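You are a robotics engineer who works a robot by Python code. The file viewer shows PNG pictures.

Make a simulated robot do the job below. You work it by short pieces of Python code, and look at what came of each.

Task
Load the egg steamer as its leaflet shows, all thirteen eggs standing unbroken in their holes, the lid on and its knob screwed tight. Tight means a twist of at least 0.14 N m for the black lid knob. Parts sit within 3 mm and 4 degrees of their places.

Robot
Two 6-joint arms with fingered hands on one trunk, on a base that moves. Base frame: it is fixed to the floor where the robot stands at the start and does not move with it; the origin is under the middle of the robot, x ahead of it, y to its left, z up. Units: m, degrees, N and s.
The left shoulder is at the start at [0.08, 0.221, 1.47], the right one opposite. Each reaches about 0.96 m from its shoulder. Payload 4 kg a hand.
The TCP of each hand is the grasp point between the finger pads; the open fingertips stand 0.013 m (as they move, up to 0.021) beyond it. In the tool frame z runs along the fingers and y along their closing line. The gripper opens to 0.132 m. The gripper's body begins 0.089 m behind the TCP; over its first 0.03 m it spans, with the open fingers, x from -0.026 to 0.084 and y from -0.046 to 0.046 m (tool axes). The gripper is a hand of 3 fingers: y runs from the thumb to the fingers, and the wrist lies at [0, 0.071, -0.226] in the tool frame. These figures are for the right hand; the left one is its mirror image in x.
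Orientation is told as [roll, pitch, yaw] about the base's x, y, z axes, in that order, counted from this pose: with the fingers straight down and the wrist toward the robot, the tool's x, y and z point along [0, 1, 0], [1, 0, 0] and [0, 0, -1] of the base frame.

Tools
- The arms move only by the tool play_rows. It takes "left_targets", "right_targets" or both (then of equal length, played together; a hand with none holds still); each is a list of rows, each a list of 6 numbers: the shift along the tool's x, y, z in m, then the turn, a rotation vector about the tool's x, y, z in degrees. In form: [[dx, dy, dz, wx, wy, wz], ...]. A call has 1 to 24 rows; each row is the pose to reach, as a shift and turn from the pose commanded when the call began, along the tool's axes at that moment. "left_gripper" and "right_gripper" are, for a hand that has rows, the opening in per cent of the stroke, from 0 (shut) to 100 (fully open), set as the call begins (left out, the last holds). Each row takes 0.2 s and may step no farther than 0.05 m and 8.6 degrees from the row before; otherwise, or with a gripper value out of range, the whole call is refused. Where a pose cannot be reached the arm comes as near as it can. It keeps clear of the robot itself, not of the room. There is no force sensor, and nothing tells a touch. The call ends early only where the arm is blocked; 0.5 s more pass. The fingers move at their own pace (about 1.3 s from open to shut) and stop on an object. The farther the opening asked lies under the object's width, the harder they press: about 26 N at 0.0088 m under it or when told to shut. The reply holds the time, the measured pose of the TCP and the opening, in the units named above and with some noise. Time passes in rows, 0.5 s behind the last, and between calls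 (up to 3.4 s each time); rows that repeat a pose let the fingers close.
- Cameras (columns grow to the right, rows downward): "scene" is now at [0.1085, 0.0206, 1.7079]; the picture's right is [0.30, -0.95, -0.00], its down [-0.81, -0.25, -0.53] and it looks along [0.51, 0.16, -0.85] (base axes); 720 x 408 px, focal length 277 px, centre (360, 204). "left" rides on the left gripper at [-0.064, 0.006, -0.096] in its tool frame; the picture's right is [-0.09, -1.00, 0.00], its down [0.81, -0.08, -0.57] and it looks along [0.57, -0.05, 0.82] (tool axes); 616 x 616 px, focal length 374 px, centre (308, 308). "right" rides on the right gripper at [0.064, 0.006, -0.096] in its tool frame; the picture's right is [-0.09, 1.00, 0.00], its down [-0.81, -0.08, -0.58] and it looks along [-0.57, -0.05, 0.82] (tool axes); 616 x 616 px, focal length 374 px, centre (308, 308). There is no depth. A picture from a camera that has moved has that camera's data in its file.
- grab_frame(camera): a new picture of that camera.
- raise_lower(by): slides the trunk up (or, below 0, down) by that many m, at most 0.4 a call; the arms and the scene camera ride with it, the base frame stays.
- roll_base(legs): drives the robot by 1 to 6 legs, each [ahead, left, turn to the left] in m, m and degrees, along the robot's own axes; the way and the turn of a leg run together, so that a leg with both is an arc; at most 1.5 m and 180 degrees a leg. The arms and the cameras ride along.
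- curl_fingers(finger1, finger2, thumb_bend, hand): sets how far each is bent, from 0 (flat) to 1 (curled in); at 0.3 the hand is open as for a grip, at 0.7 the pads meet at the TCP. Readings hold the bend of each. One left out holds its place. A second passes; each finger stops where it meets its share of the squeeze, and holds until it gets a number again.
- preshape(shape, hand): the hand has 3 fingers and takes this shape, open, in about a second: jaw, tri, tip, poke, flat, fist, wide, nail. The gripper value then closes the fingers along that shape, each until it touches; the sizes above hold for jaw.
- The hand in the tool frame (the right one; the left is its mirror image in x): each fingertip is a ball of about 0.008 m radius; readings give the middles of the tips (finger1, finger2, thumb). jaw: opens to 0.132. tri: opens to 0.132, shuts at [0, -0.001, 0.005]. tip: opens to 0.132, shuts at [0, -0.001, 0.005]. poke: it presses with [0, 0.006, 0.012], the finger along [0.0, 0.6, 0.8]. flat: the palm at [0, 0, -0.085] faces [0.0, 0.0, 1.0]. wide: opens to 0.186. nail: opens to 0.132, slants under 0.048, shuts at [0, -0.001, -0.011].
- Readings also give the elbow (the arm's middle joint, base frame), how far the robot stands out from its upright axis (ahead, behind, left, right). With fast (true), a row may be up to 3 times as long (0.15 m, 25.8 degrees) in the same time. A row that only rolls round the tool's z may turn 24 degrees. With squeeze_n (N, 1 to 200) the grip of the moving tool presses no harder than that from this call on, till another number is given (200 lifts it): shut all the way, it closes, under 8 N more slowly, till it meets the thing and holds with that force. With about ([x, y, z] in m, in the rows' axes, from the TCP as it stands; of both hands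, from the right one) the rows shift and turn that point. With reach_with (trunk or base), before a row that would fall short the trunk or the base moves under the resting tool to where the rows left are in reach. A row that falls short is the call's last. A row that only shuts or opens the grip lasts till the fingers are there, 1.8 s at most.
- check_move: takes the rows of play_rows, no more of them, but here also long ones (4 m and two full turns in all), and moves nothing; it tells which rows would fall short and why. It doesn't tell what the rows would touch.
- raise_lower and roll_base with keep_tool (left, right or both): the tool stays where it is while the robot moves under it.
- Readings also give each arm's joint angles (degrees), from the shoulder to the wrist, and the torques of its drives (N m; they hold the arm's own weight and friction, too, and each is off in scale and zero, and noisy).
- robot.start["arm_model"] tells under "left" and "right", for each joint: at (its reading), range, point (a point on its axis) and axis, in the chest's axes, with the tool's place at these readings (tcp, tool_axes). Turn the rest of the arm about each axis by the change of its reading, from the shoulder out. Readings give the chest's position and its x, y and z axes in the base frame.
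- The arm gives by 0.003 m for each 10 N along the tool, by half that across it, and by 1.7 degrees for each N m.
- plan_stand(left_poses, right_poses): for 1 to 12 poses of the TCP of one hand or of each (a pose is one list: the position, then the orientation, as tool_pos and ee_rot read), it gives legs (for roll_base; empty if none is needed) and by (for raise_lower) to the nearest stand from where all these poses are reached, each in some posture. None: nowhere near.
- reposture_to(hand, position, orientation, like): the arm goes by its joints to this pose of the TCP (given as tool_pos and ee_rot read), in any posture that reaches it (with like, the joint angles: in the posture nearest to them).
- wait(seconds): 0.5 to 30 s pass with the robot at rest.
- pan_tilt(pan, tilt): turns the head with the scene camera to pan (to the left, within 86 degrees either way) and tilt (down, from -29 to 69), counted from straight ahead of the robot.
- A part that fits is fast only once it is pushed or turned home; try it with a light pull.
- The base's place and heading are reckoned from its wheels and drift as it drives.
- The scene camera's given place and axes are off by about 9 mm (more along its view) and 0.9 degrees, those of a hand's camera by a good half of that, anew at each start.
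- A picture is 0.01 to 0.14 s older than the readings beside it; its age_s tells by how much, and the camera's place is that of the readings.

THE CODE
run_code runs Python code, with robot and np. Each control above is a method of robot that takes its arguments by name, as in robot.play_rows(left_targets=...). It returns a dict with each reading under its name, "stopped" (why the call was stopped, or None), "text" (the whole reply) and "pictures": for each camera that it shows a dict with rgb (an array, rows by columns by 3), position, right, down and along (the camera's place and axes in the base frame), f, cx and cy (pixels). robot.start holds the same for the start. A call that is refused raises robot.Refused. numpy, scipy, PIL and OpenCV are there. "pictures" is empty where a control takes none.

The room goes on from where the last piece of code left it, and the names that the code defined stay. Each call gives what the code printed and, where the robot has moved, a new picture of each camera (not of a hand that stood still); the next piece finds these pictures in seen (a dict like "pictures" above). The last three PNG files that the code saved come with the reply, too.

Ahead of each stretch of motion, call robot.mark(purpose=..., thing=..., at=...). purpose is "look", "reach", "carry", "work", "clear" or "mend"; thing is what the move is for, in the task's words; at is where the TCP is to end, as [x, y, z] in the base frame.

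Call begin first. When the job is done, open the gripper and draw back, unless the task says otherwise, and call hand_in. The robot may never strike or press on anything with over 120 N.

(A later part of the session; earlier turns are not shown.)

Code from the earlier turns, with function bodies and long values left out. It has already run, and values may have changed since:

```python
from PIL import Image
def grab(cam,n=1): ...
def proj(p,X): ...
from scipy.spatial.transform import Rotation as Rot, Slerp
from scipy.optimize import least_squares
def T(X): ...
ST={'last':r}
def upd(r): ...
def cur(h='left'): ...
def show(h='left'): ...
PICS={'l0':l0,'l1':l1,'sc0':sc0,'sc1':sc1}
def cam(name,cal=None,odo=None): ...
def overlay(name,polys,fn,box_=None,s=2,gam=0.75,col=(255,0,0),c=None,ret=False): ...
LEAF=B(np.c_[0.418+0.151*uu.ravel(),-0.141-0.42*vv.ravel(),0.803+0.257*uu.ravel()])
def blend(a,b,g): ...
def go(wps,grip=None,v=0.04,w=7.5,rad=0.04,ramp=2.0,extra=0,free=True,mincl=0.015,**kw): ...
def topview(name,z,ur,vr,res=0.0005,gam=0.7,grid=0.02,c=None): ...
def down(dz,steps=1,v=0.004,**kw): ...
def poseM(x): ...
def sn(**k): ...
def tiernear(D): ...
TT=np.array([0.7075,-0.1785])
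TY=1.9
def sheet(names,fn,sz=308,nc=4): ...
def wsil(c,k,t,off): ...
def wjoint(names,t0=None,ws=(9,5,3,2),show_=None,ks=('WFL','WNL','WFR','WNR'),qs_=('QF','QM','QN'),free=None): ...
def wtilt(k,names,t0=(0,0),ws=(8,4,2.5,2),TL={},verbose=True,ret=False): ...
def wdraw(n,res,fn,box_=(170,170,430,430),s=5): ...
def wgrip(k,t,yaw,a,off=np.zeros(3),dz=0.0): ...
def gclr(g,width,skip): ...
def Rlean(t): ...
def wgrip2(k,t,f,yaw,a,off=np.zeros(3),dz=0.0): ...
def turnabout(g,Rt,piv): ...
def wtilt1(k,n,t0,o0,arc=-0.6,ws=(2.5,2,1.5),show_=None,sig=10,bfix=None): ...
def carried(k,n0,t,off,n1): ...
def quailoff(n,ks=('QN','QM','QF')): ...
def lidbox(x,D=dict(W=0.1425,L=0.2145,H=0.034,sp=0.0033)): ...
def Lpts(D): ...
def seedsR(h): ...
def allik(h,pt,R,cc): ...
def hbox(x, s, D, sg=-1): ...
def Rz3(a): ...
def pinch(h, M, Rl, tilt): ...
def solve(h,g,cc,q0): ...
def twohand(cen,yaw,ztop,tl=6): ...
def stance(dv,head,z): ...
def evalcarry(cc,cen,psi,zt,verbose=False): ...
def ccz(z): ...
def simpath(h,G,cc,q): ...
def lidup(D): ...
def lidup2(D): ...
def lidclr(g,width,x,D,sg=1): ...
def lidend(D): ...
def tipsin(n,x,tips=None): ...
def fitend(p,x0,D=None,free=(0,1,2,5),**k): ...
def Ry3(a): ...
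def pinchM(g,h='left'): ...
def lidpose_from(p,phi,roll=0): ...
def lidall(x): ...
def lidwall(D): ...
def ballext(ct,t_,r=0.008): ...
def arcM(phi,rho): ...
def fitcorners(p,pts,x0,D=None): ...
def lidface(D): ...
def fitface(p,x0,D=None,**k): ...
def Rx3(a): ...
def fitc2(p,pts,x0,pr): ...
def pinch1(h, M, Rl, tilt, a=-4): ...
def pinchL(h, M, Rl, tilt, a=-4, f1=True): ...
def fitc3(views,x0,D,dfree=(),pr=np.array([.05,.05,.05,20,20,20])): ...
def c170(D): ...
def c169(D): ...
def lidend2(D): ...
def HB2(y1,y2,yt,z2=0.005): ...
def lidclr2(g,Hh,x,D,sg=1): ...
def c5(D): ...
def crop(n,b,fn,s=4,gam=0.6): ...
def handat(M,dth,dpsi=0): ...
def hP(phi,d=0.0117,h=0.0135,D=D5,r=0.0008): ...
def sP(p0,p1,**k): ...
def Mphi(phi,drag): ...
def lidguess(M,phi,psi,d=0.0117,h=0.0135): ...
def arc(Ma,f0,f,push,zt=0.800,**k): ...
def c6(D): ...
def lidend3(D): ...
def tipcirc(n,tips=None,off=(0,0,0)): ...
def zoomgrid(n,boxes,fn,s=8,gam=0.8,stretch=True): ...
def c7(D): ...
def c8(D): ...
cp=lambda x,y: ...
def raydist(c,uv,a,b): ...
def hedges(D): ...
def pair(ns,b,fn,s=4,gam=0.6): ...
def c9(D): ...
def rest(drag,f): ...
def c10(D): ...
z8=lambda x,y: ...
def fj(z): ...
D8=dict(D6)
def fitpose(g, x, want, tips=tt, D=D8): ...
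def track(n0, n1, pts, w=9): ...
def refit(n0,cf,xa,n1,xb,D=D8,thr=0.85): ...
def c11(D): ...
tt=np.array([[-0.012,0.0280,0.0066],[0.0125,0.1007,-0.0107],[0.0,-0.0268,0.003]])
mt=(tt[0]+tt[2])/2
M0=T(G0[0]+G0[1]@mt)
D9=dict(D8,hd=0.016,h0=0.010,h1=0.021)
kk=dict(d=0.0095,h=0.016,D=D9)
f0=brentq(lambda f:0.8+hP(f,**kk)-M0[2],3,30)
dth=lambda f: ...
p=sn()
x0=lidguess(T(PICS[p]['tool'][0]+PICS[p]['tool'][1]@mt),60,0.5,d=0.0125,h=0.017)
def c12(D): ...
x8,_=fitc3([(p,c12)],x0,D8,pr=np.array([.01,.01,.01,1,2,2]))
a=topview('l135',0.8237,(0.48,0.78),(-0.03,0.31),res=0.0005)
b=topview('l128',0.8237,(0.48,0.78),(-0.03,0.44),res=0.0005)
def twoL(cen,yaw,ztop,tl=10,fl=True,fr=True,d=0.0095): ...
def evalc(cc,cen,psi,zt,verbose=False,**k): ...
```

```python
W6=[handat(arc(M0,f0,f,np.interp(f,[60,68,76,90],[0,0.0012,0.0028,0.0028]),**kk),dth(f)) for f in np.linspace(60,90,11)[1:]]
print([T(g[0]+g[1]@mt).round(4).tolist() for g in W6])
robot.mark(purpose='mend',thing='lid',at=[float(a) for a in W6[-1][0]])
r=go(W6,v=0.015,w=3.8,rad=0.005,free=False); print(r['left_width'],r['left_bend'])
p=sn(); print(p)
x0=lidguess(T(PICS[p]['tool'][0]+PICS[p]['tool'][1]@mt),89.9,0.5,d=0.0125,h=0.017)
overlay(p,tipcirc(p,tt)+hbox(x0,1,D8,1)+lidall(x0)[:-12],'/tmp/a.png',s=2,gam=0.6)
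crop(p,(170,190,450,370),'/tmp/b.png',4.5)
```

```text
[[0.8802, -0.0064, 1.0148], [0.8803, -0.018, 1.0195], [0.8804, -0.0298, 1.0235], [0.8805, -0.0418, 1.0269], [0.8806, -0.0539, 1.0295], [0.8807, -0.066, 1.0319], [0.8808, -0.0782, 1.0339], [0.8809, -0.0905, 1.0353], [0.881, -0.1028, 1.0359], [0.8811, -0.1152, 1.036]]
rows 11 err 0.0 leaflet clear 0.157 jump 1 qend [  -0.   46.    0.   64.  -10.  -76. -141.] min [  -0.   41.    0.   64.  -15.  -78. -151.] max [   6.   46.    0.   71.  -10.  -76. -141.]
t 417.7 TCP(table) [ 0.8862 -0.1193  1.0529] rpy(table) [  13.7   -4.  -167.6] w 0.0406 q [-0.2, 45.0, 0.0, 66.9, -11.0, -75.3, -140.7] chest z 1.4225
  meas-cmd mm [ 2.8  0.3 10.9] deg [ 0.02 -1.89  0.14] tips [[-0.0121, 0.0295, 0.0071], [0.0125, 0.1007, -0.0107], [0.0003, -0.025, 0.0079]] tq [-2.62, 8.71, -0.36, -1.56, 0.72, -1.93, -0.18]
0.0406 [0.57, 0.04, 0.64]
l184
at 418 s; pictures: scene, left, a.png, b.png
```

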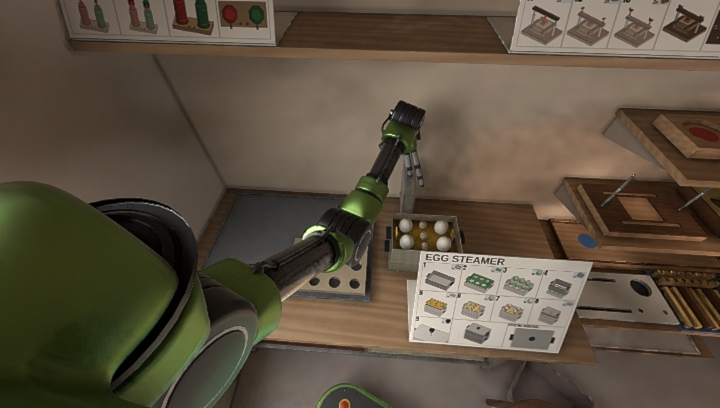

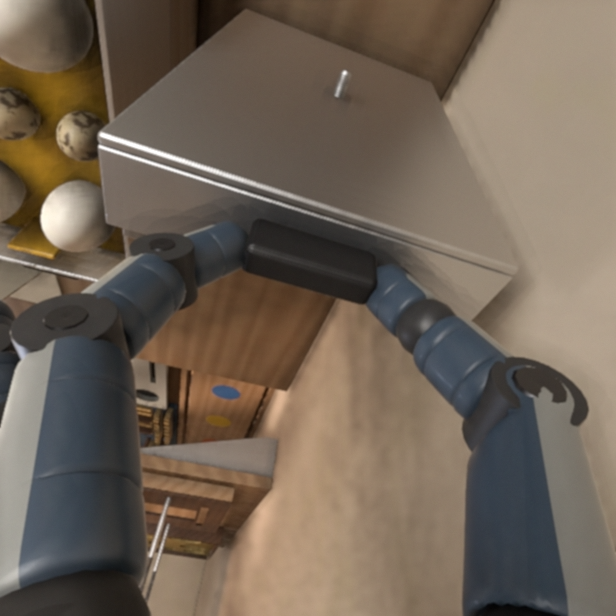

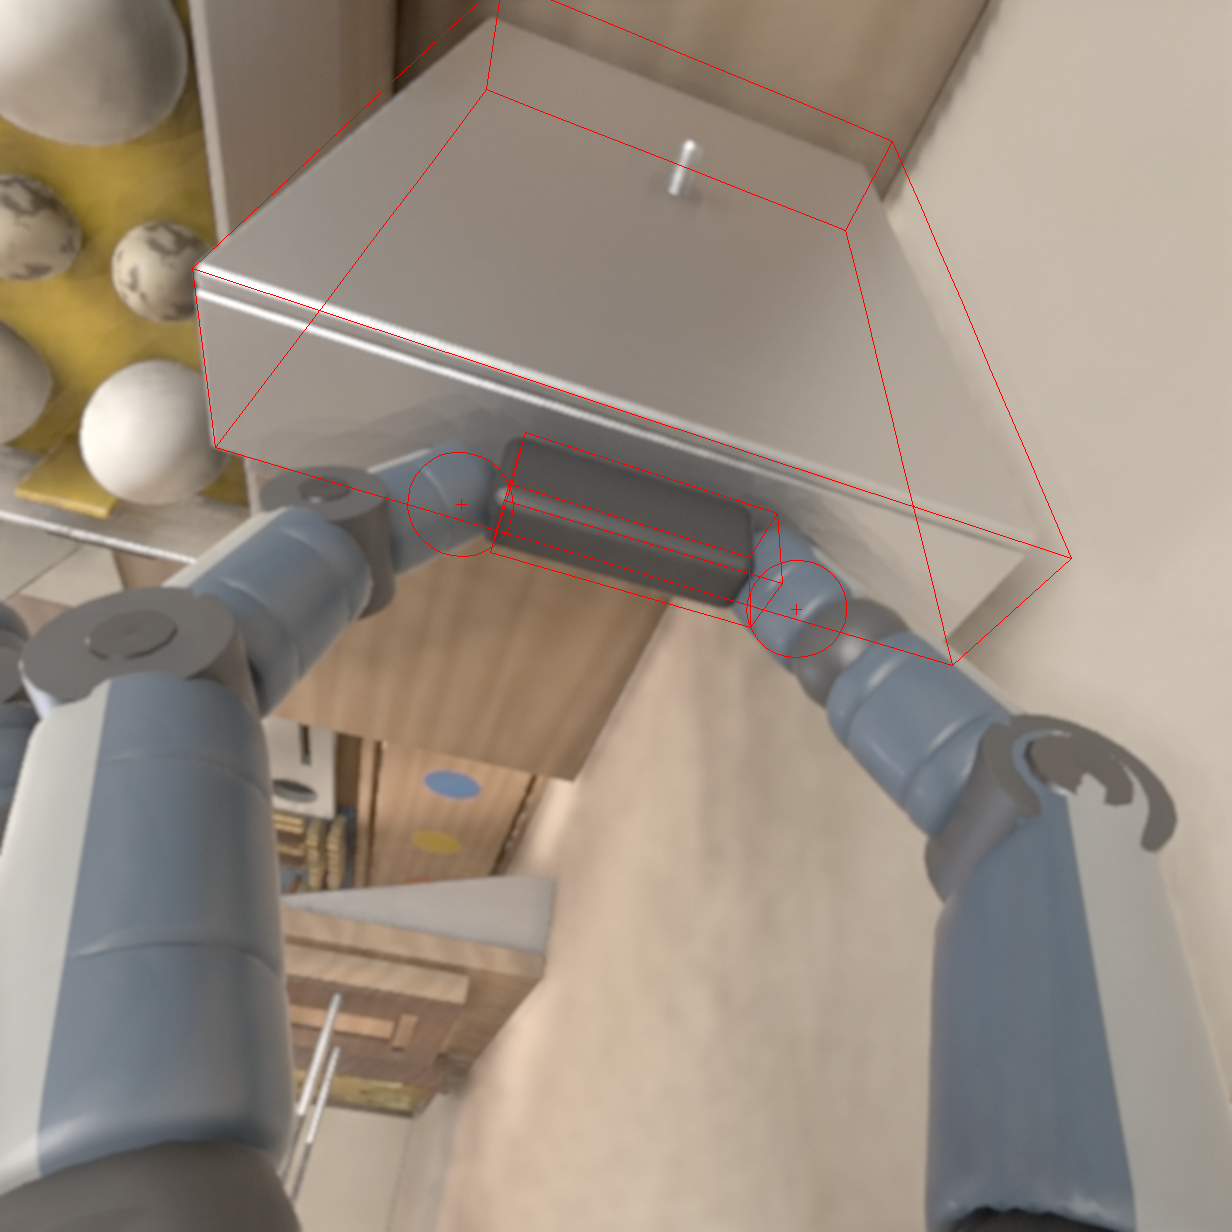

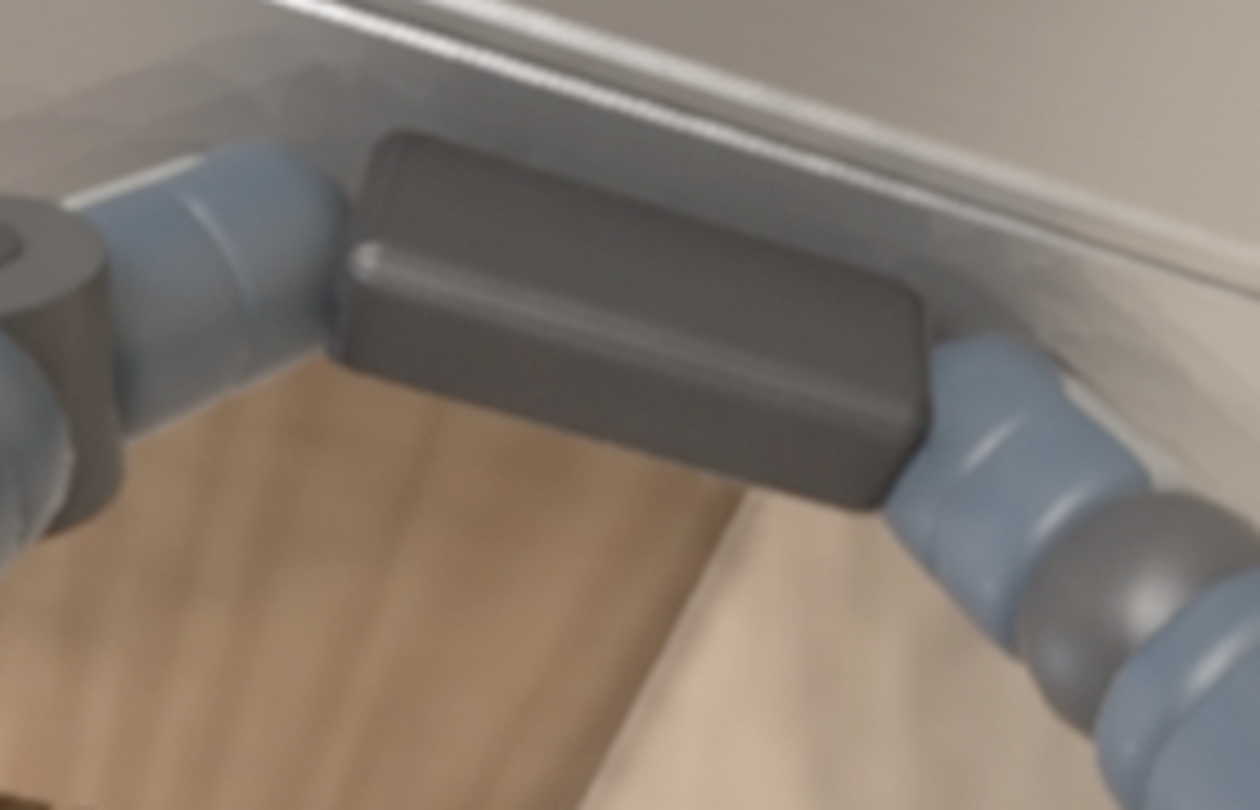

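```python
p_=sn(free=False); 
zoomgrid(p_,[(85,120,125,235),(495,255,530,290),(230,0,270,25),(415,70,455,110)],'/tmp/a.png',s=8)
def c13(D):
    w,l,i,Hs,H=D['W']/2,D['L']/2,D['ins'],D['H']+D['sp'],D['H']
    return [((-w,l,0),(97,133.5)),((w,l,0),(516.5,269.5)),((-w,l,H),(108,223)),((-w,-l,0),(247.5,8.3)),((w,-l,0),(433.5,83))]
def fitc4(n,cf,x0,D,dfree=()):
    o0,R0_=poseM(x0); c=cam(n)
    def f(z):
        DD=dict(D); DD.update(zip(dfree,z[6:])); o=o0+z[:3]; R=R0_@Rot.from_rotvec(np.radians(z[3:6])).as_matrix()
        return np.concatenate([proj(c,R@np.array(P)+o)-uv for P,uv in cf(DD)])
    s=least_squares(f,np.r_[np.zeros(6),[D[k] for k in dfree]],x_scale=[.001]*3+[1]*3+[.001]*len(dfree)); o=o0+s.x[:3]; R=R0_@Rot.from_rotvec(np.radians(s.x[3:6])).as_matrix()
    print('res',s.fun.round(1),s.x[6:].round(4),'o',o.round(4),'x',R[:,0].round(3),'y',R[:,1].round(3),'phi',np.degrees(np.arctan2(R[2,1],R[2,2])).round(1))
    return np.r_[o,Rot.from_matrix(R).as_euler('xyz',degrees=True)]
for df in ((),('L',)):
    x9=fitc4(p_,c13,x0,D8,df); o,R=poseM(x9); print(((tipsin(p_,x9)-[0,D8['L']/2,0])*1000).round(1)[[0,2]].tolist(),'foot',[(o+R@[s*0.0218,-D8['L']/2-0.016,0.0155]).round(4) for s in(-1,1)])
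tp,tR=PICS[p_]['tool']; print(T(tp+np.array(PICS[p_]['tips'])@tR.T),T(tp),T(cur()[0]),T(PICS[p_]['raw'][0]),T(PICS[p_]['position']))
s_=grab('scene',4); PICS['scI']=s_; crop('scI',(350,90,480,280),'/tmp/b.png',6,0.7)
```

```text
res [ 0.4  0.2  0.   0.2 -0.4 -0.5 -0.7  0.4  0.5 -0.3] [] o [ 0.8824 -0.1057  0.9206] x [1.    0.019 0.015] y [-0.016  0.04   0.999] phi 87.7
[[-26.4, 17.4, 14.6], [29.5, 14.7, 15.8]] foot [array([ 0.8629, -0.1265,  0.7984]), array([ 0.9064, -0.1257,  0.799 ])]
res [ 0.4  0.2  0.1  0.3 -0.5 -0.5 -0.3  0.4  0.1 -0.5] [0.2147] o [ 0.8824 -0.1059  0.9199] x [1.    0.019 0.015] y [-0.016  0.041  0.999] phi 87.6
[[-26.4, 18.0, 14.7], [29.5, 15.4, 15.8]] foot [array([ 0.8629, -0.1268,  0.7977]), array([ 0.9065, -0.1259,  0.7984])]
[[ 0.8543 -0.1159  1.0447]
 [ 0.7908 -0.1501  1.0728]
 [ 0.9102 -0.1161  1.043 ]] [ 0.8859 -0.1193  1.0523] [ 0.8862 -0.1193  1.0529] [ 0.8671 -0.0365  1.1305] [ 0.8672 -0.0365  1.1308]
at 418 s; pictures: a.png, b.png
```

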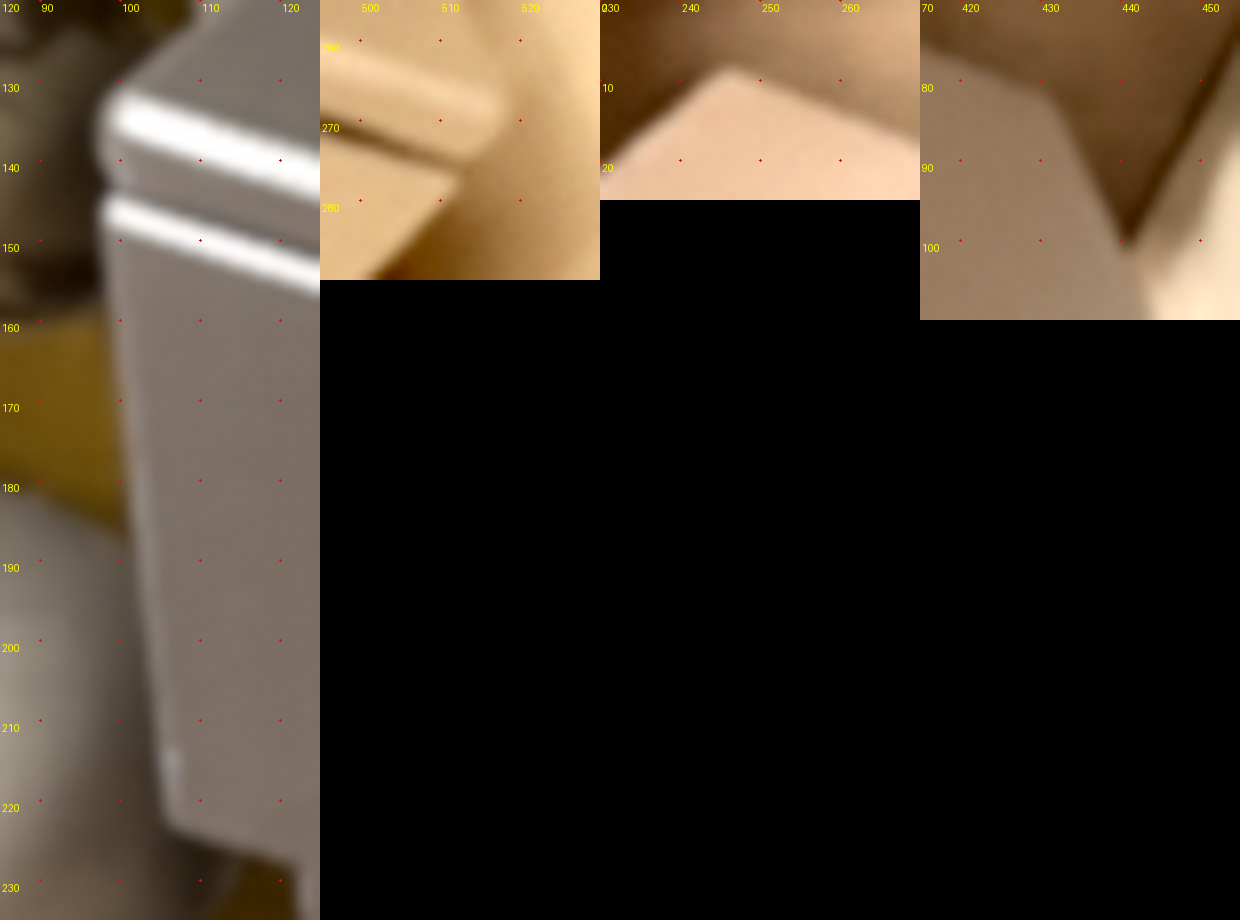

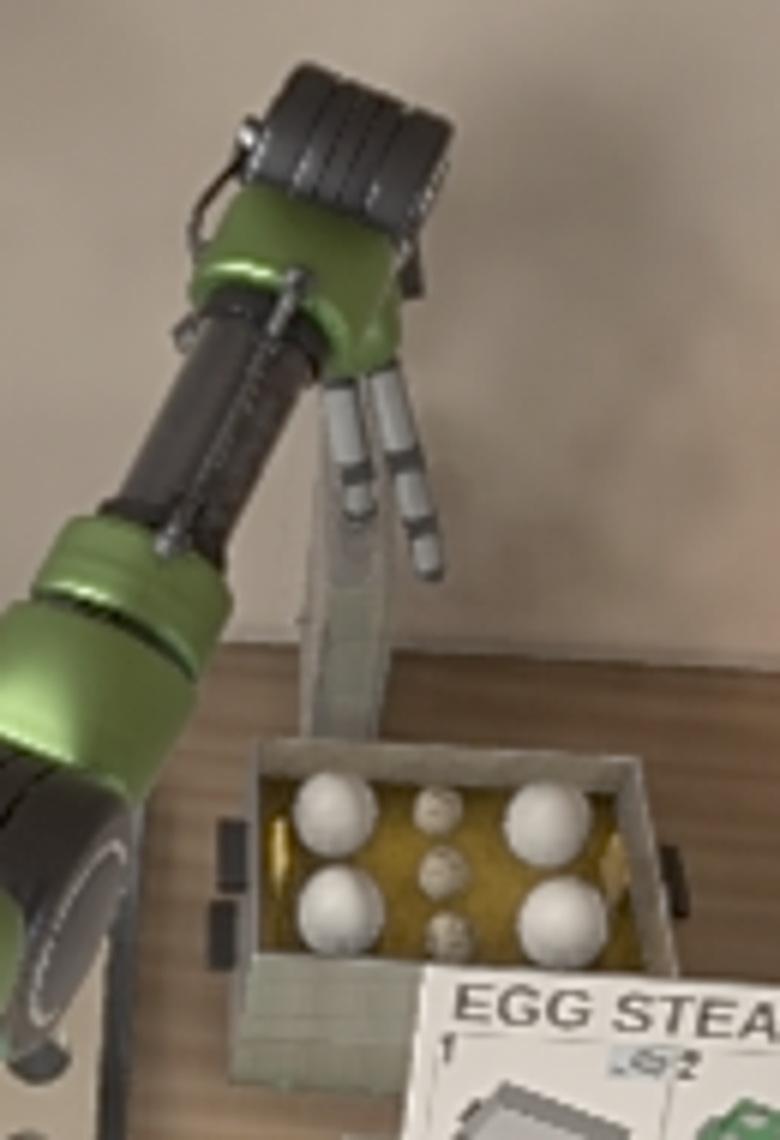

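```python
m=PICS[p_]['tool']; c=ST['cmd']; Rn=blend(c,m,0.55)[1]
tt=np.array([[-0.012,0.029,0.007],[0.0125,0.1007,-0.0107],[0.0,-0.025,0.0075]]); mt=(tt[0]+tt[2])/2
goal=(m[0]+m[1]@mt-Rn@mt+[0,0,0.003],Rn)
robot.mark(purpose='mend',thing='lid',at=[float(a) for a in goal[0]])
r=go([goal],v=0.003,w=1,free=False); print(r['left_width'],r['left_bend'])
p=sn(); print(p)
pair([p_,p],(170,205,450,345),'/tmp/a.png',4.5)
```

```text
rows 7 err 0.0 leaflet clear 0.159 jump 4 qend [  -0.   47.    0.   64.  -11.  -76. -141.] min [  -0.   47.    0.   63.  -11.  -76. -141.] max [  -0.   47.    0.   64.  -10.  -75. -141.]
t 419.7 TCP(table) [ 0.8848 -0.1197  1.055 ] rpy(table) [  13.4   -5.  -167.5] w 0.0412 q [-0.1, 45.5, 0.0, 67.0, -10.6, -76.7, -141.0] chest z 1.4231
  meas-cmd mm [-1.2 -0.4 -0.3] deg [0.06 0.15 0.13] tips [[-0.0116, 0.0231, 0.0066], [0.0125, 0.1007, -0.0107], [-0.0002, -0.031, 0.0012]] tq [-0.35, 22.95, -0.47, 7.09, 0.0, 0.53, -0.01]
0.0412 [0.6, 0.04, 0.52]
l186
at 420 s; pictures: scene, a.png
```

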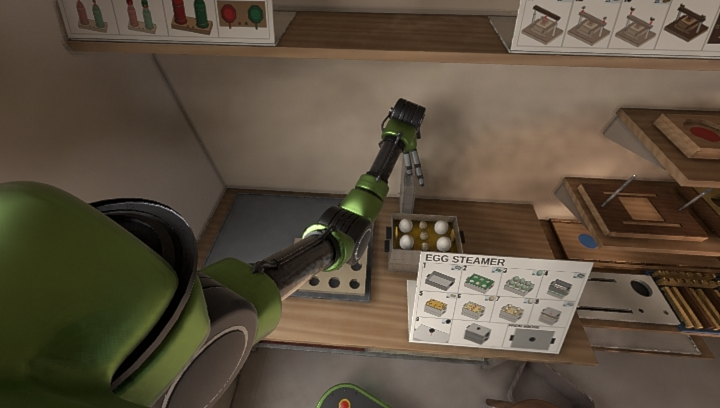

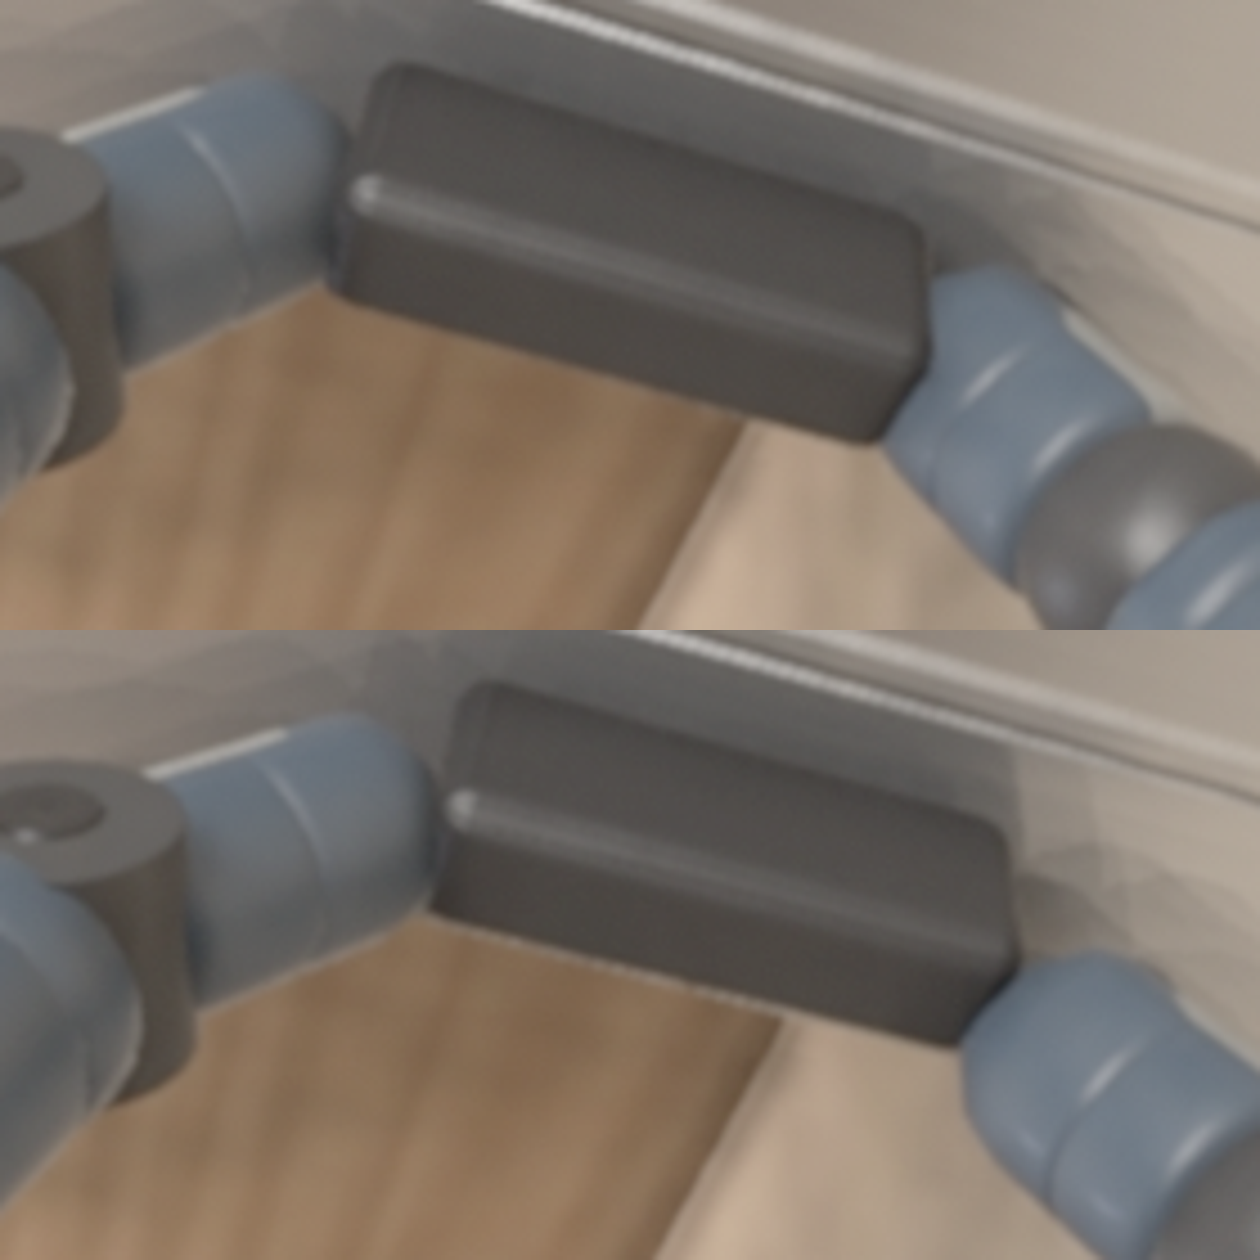

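```python
Image.fromarray((255*(PICS[p]['rgb']/255.)**0.6).astype(np.uint8)).resize((1232,1232),Image.BICUBIC).save('/tmp/a.png')
zoomgrid(p,[(100,115,145,235),(510,245,550,290),(235,0,280,25),(420,65,465,110)],'/tmp/b.png',s=8)
crop(p,(330,230,480,380),'/tmp/c.png',8,0.5)
```

```text
at 420 s; pictures: a.png, b.png, c.png
```

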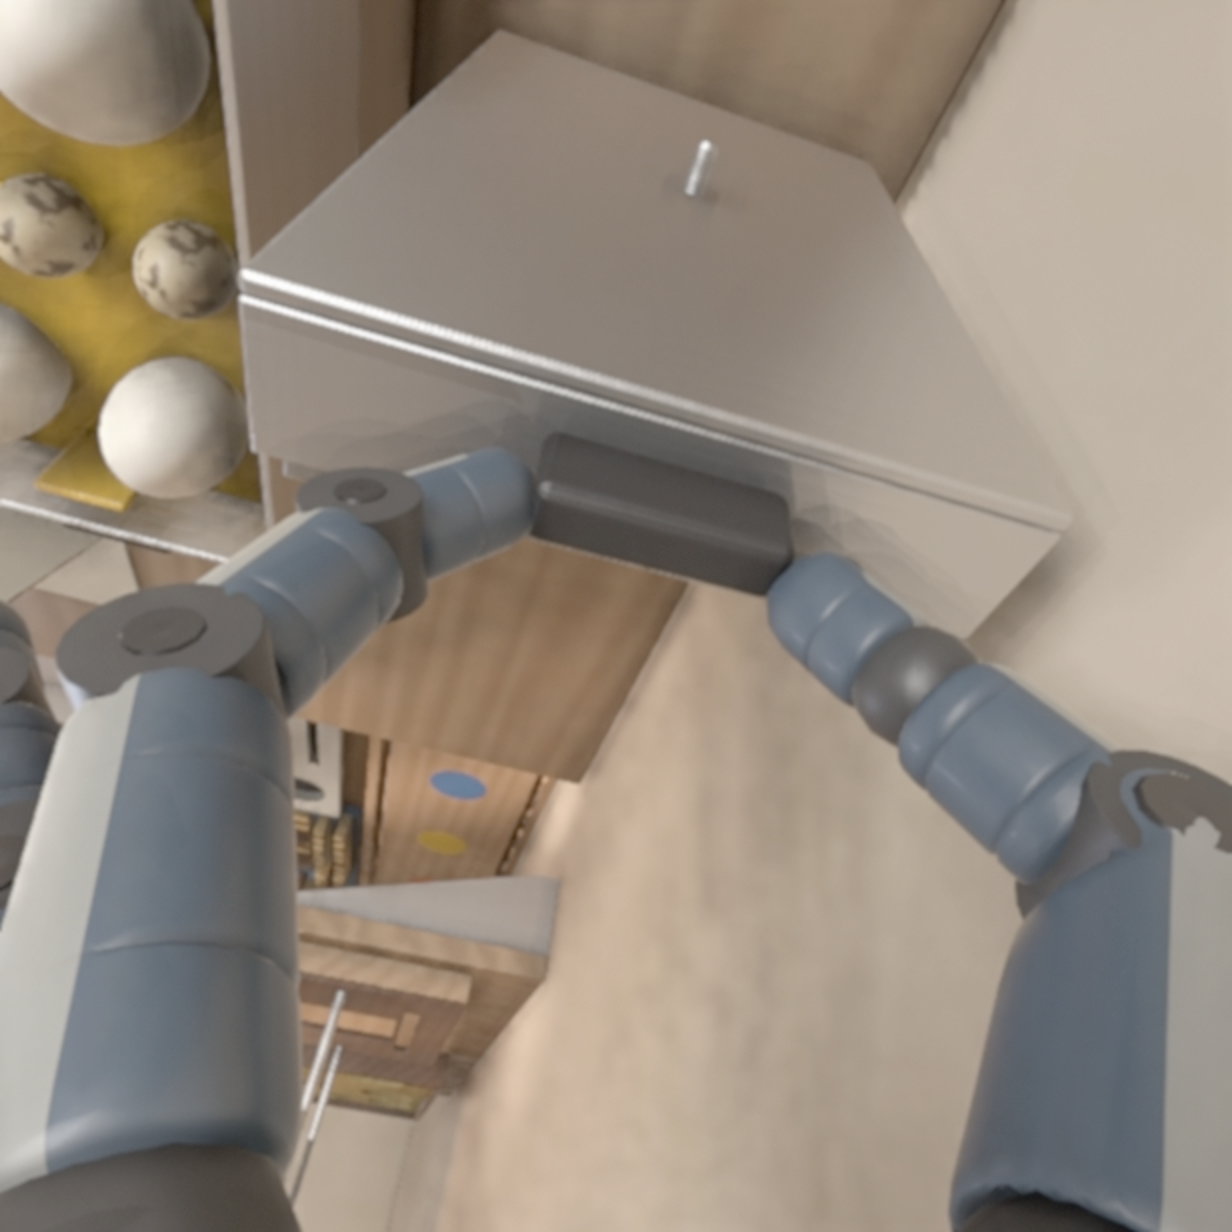

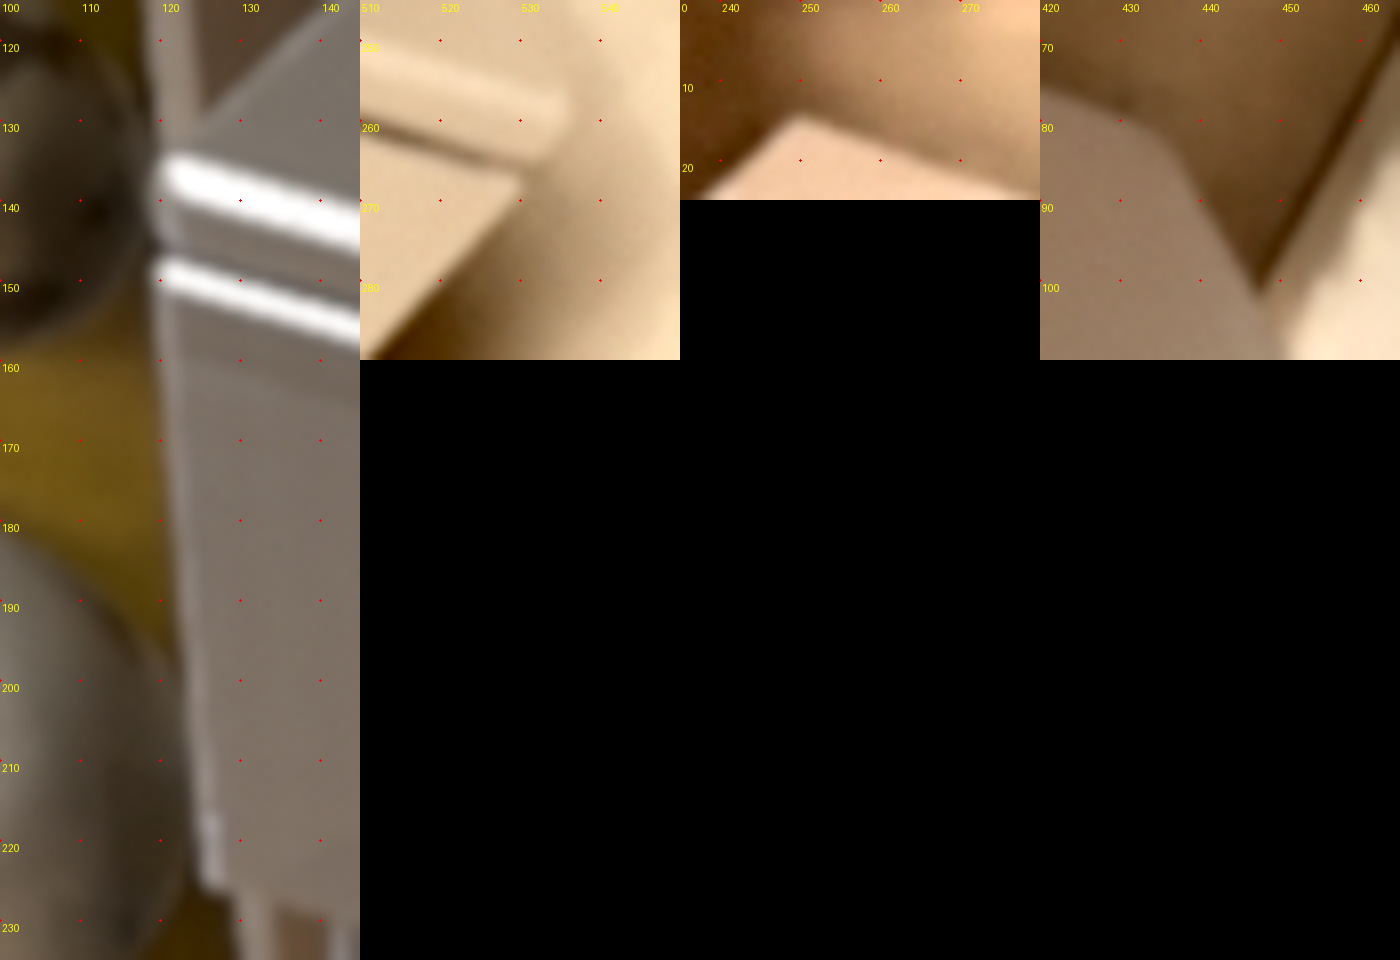

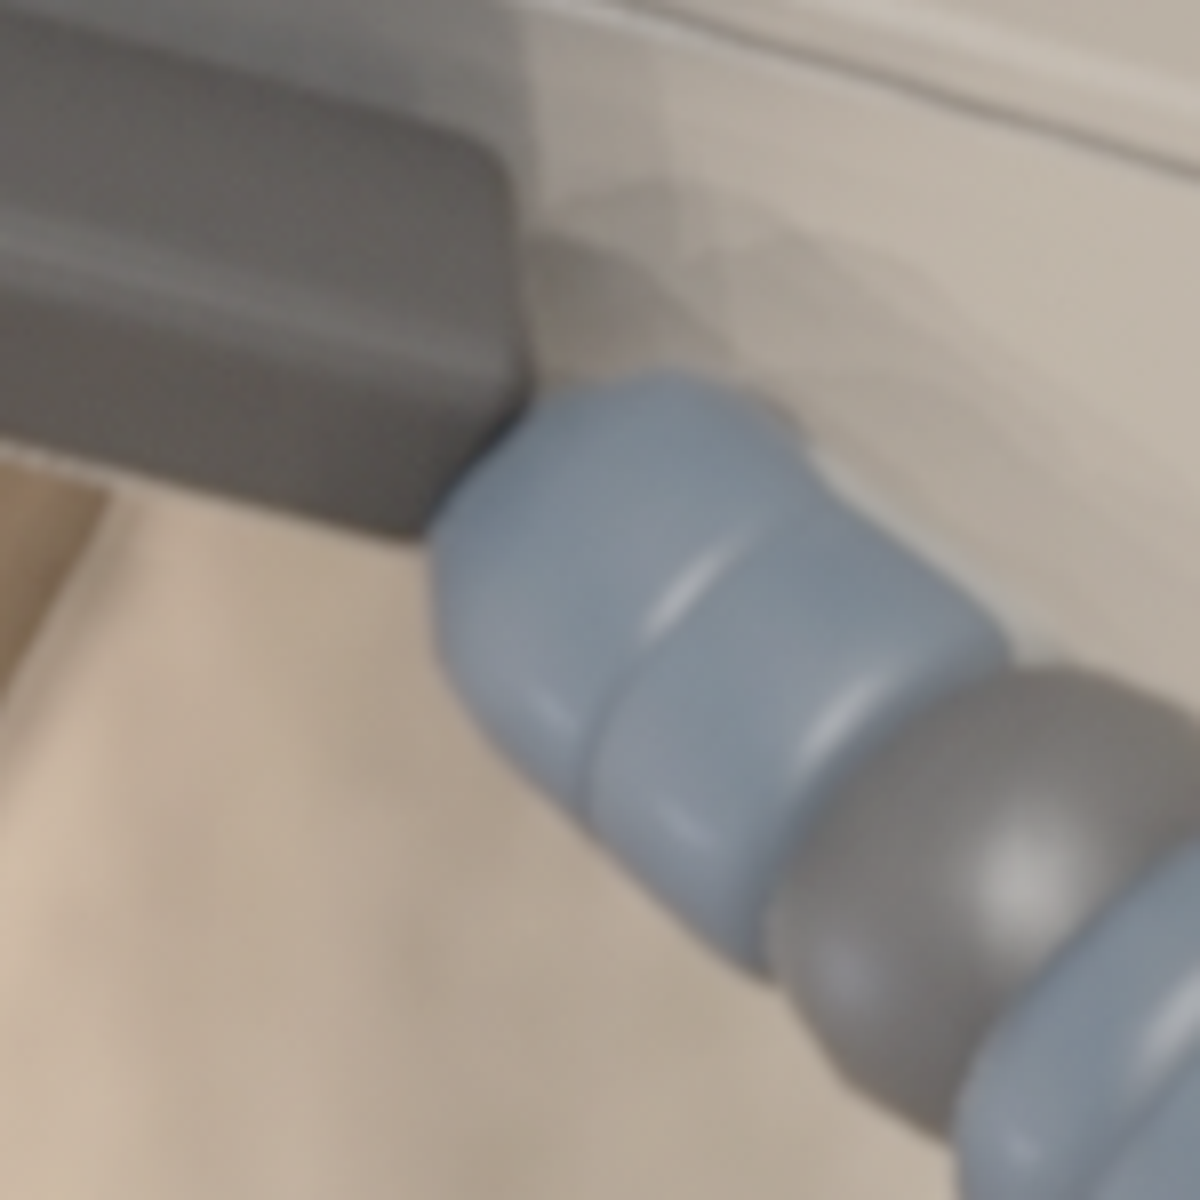

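```python
def c14(D):
    w,l,i,Hs,H=D['W']/2,D['L']/2,D['ins'],D['H']+D['sp'],D['H']
    return [((-w,l,0),(118.7,135.3)),((w,l,0),(535.7,259)),((-w,l,H),(125.6,226.4)),((-w,-l,0),(249.6,14)),((w,-l,0),(435.3,81.2))]
def c13(D):
    w,l,i,Hs,H=D['W']/2,D['L']/2,D['ins'],D['H']+D['sp'],D['H']
    return [((-w,l,0),(97.2,132.8)),((w,l,0),(518,268.5)),((-w,l,H),(106.2,223.6)),((-w,-l,0),(245.8,7.8)),((w,-l,0),(431.3,82))]
for n,cf in ((p_,c13),(p,c14)):
    x10=fitc4(n,cf,x9,D8); o,R=poseM(x10); print(((tipsin(n,x10)-[0,D8['L']/2,0])*1000).round(1)[[0,2]].tolist(),'foot',[(o+R@[s*0.0218,-D8['L']/2-0.016,0.0155]).round(4) for s in(-1,1)],'top',[(o+R@[s*0.0218,D8['L']/2+0.016,0.0155]).round(4) for s in(-1,1)])
overlay(p,tipcirc(p)+hbox(x10,1,D8,1),'/tmp/a.png',box_=(190,180,470,360),s=4.5,gam=0.6)
print(ST['last']['left_bend'],ST['last']['left_fingertips'])
```

```text
res [-0.4  0.3  0.   0.3  0.7 -0.8 -1.2  0.2  0.8  0.2] [] o [ 0.8819 -0.1055  0.921 ] x [1.    0.016 0.007] y [-0.008  0.043  0.999] phi 87.5
[[-26.8, 16.7, 15.3], [29.0, 14.6, 16.3]] foot [array([ 0.8613, -0.1265,  0.7989]), array([ 0.9049, -0.1258,  0.7993])] top [array([ 0.8593, -0.1161,  1.044 ]), array([ 0.9029, -0.1154,  1.0443])]
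res [-0.4  0.6  0.2  0.3  0.6 -1.1 -0.8  0.2  0.4  0.1] [] o [ 0.8835 -0.1043  0.9211] x [ 0.999  0.041 -0.021] y [0.019 0.057 0.998] phi 86.8
[[-26.4, 18.8, 16.1], [29.0, 23.2, 16.4]] foot [array([ 0.86  , -0.1276,  0.8   ]), array([ 0.9036, -0.1258,  0.7991])] top [array([ 0.8646, -0.1137,  1.0449]), array([ 0.9082, -0.1119,  1.044 ])]
[0.6, 0.04, 0.52] [[-0.0116, 0.0231, 0.0066], [0.0125, 0.1007, -0.0107], [-0.0002, -0.031, 0.0012]]
at 420 s; pictures: a.png
```

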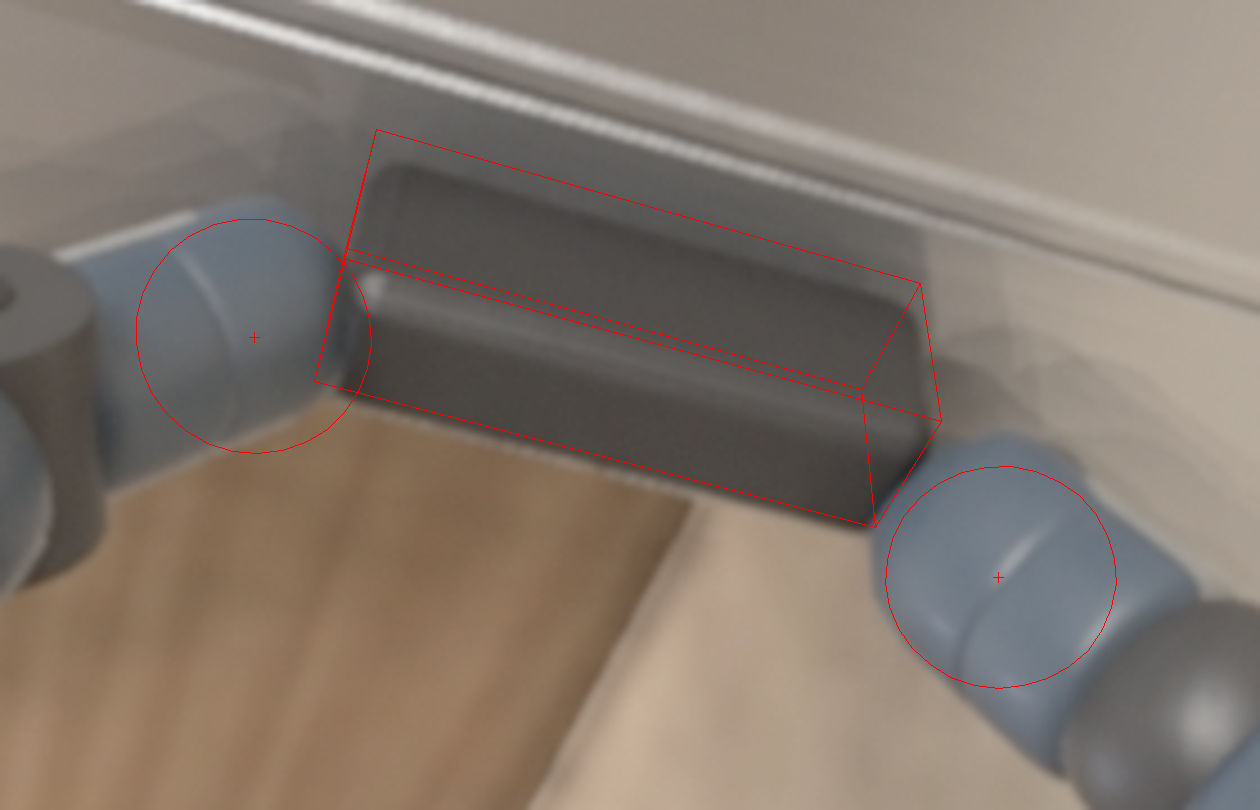

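```python
o,R=poseM(x10); yv=R[:,1]; tgt=np.array([0,0.006,1.0]); tgt/=np.linalg.norm(tgt); Rt=Rot.from_rotvec(np.cross(yv,tgt)).as_matrix()
piv=o+R@[0.0,-D8['L']/2-0.016,0.012]
c=ST['cmd']; m=PICS[p]['tool']; print(T(m[0]-c[0])*1000)
g1=turnabout(c,Rt,piv); g1=(g1[0]+[0,0,-0.002],g1[1]); g2=(g1[0]+[0,0,-0.0055],g1[1]); print(T(g2[0]-c[0])*1000)
robot.mark(purpose='mend',thing='lid',at=[float(a) for a in g2[0]])
r=go([g1,g2],v=0.004,w=1,rad=0.002,free=False); print(r['left_width'],r['left_bend'])
p0_=p; p=sn(free=False); print(p)
pair([p0_,p],(170,205,470,355),'/tmp/a.png',4.2)
```

```text
[-0.5534  0.6327 -0.3847]
[ -4.7912 -13.0085  -7.5952]
rows 7 err 0.0 leaflet clear 0.147 jump 2 qend [  -3.   47.    0.   64.  -15.  -75. -139.] min [  -3.   47.    0.   64.  -15.  -76. -141.] max [  -0.   47.    0.   65.  -11.  -75. -139.]
t 421.6 TCP(table) [ 0.8803 -0.1322  1.0531] rpy(table) [  10.9   -3.  -167.3] w 0.0413 q [-2.4, 45.5, 0.0, 66.3, -14.6, -76.2, -139.8] chest z 1.4219
  meas-cmd mm [-1.   0.1  5.4] deg [ 0.02 -0.19  0.15] tips [[-0.0115, 0.0239, 0.0054], [0.0125, 0.1007, -0.0107], [-0.0002, -0.031, 0.0012]] tq [-0.72, 16.43, -0.33, 3.22, -0.15, -0.04, -0.09]
0.0413 [0.6, 0.04, 0.52]
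l187
at 422 s; pictures: scene, left, a.png
```

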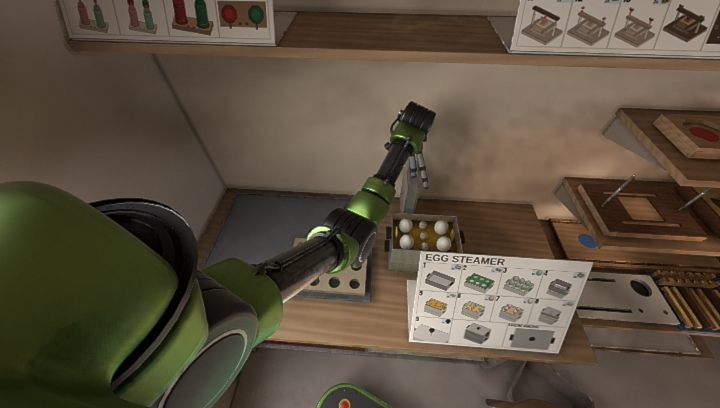

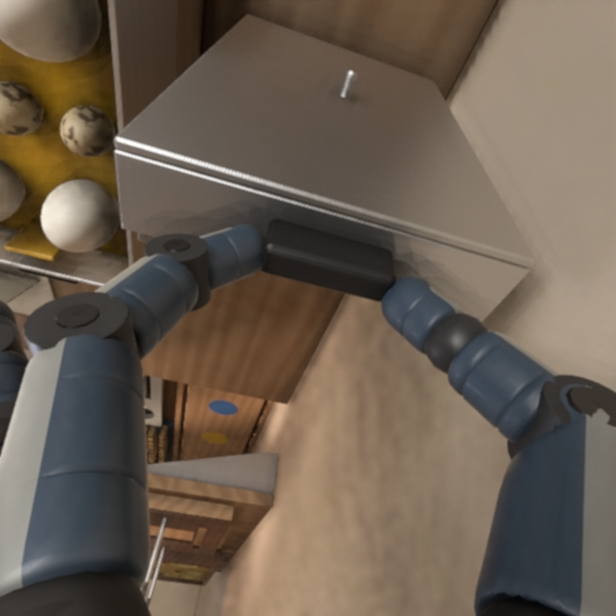

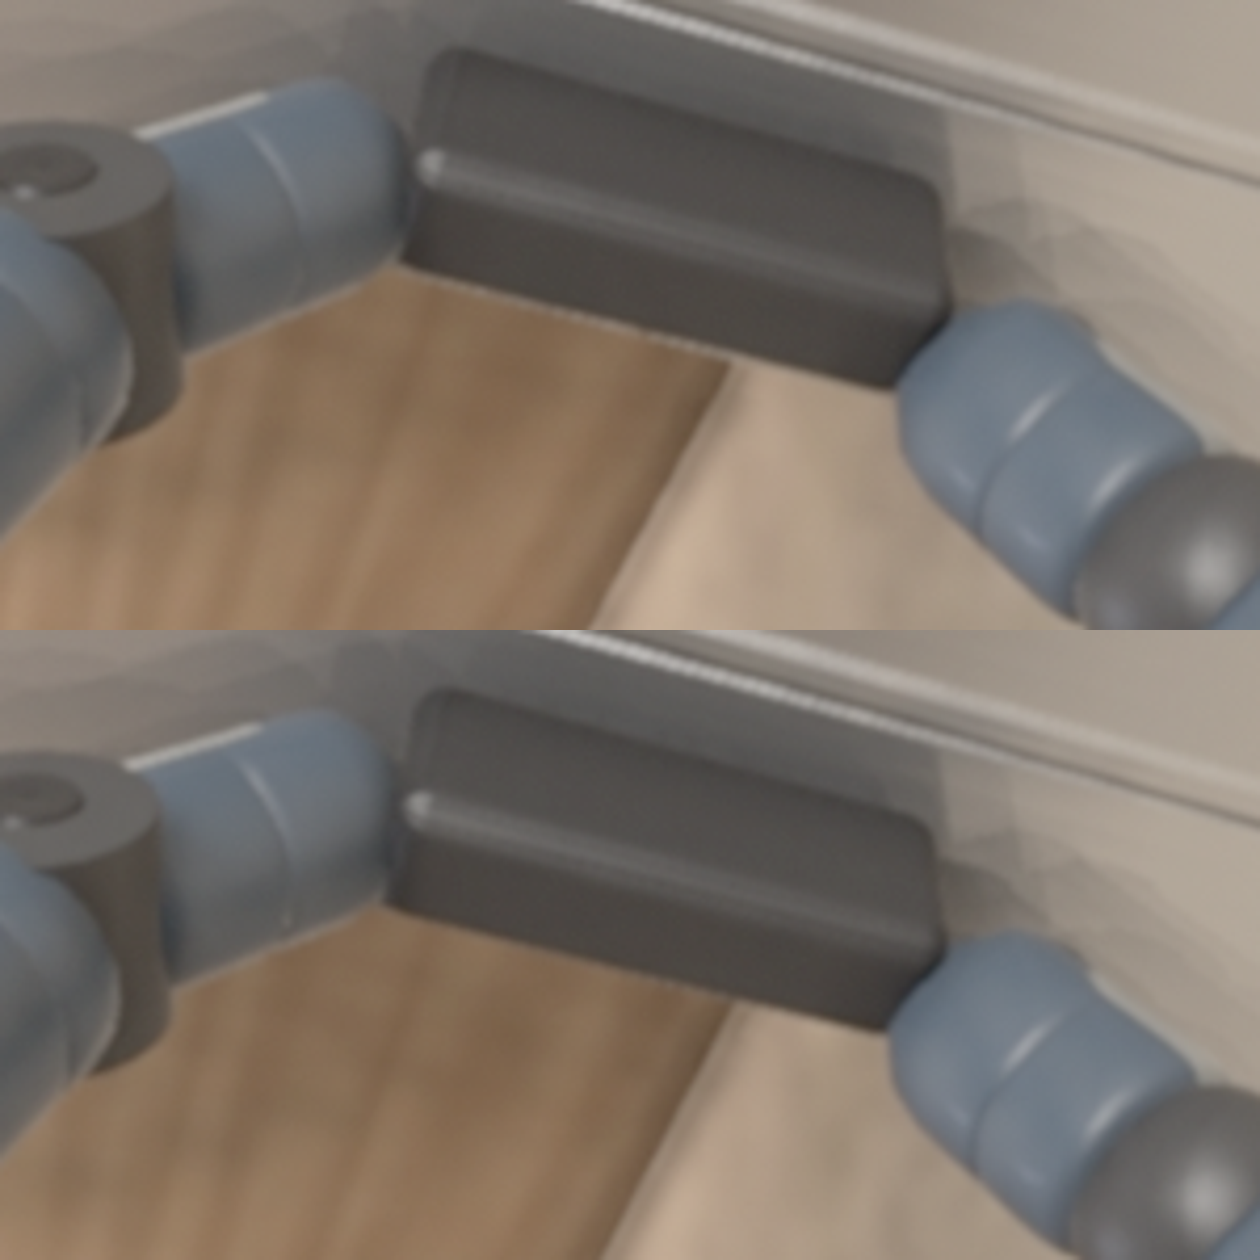

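```python
r=down(0.0025,v=0.002)
r=upd(robot.curl_fingers(thumb_bend=0.49,hand='left')); show(); print(r['left_fingertips'],r['left_bend'],r['left_joint torques'],T(cur()[0]-ST['cmd'][0])*1000)
p0_=p; p=sn(free=False); print(p)
pair([p0_,p],(170,205,470,355),'/tmp/a.png',4.2)
```

```text
rows 4 err 0.0 leaflet clear 0.146 jump 2 qend [  -3.   47.    0.   64.  -15.  -75. -139.] min [  -3.   47.    0.   64.  -15.  -75. -139.] max [  -3.   47.    0.   64.  -15.  -75. -139.]
t 422.6 TCP(table) [ 0.88   -0.1324  1.0505] rpy(table) [  10.9   -3.  -167.3] w 0.0415 q [-2.4, 45.5, 0.0, 66.0, -14.7, -76.0, -139.7] chest z 1.4218
  meas-cmd mm [-1.2 -0.1  5.3] deg [ 0.02 -0.19  0.15] tips [[-0.0115, 0.0239, 0.0054], [0.0125, 0.1007, -0.0107], [-0.0002, -0.0311, 0.0003]] tq [-0.59, 15.6, -0.54, 2.96, -0.09, 0.0, -0.11]
t 423.7 TCP(table) [ 0.8803 -0.1318  1.0486] rpy(table) [  10.8   -3.4 -167.4] w 0.0472 q [-2.4, 45.6, 0.0, 65.5, -14.6, -75.9, -139.7] chest z 1.4218
[[-0.0123, 0.0249, 0.0052], [0.0125, 0.1007, -0.0107], [0.0002, -0.0373, 0.0022]] [0.6, 0.04, 0.49] [-0.21, 18.81, -0.37, 4.49, -0.22, 0.31, -0.09] [-0.9087  0.5255  3.4041]
l188
at 424 s; pictures: scene, left, a.png
```

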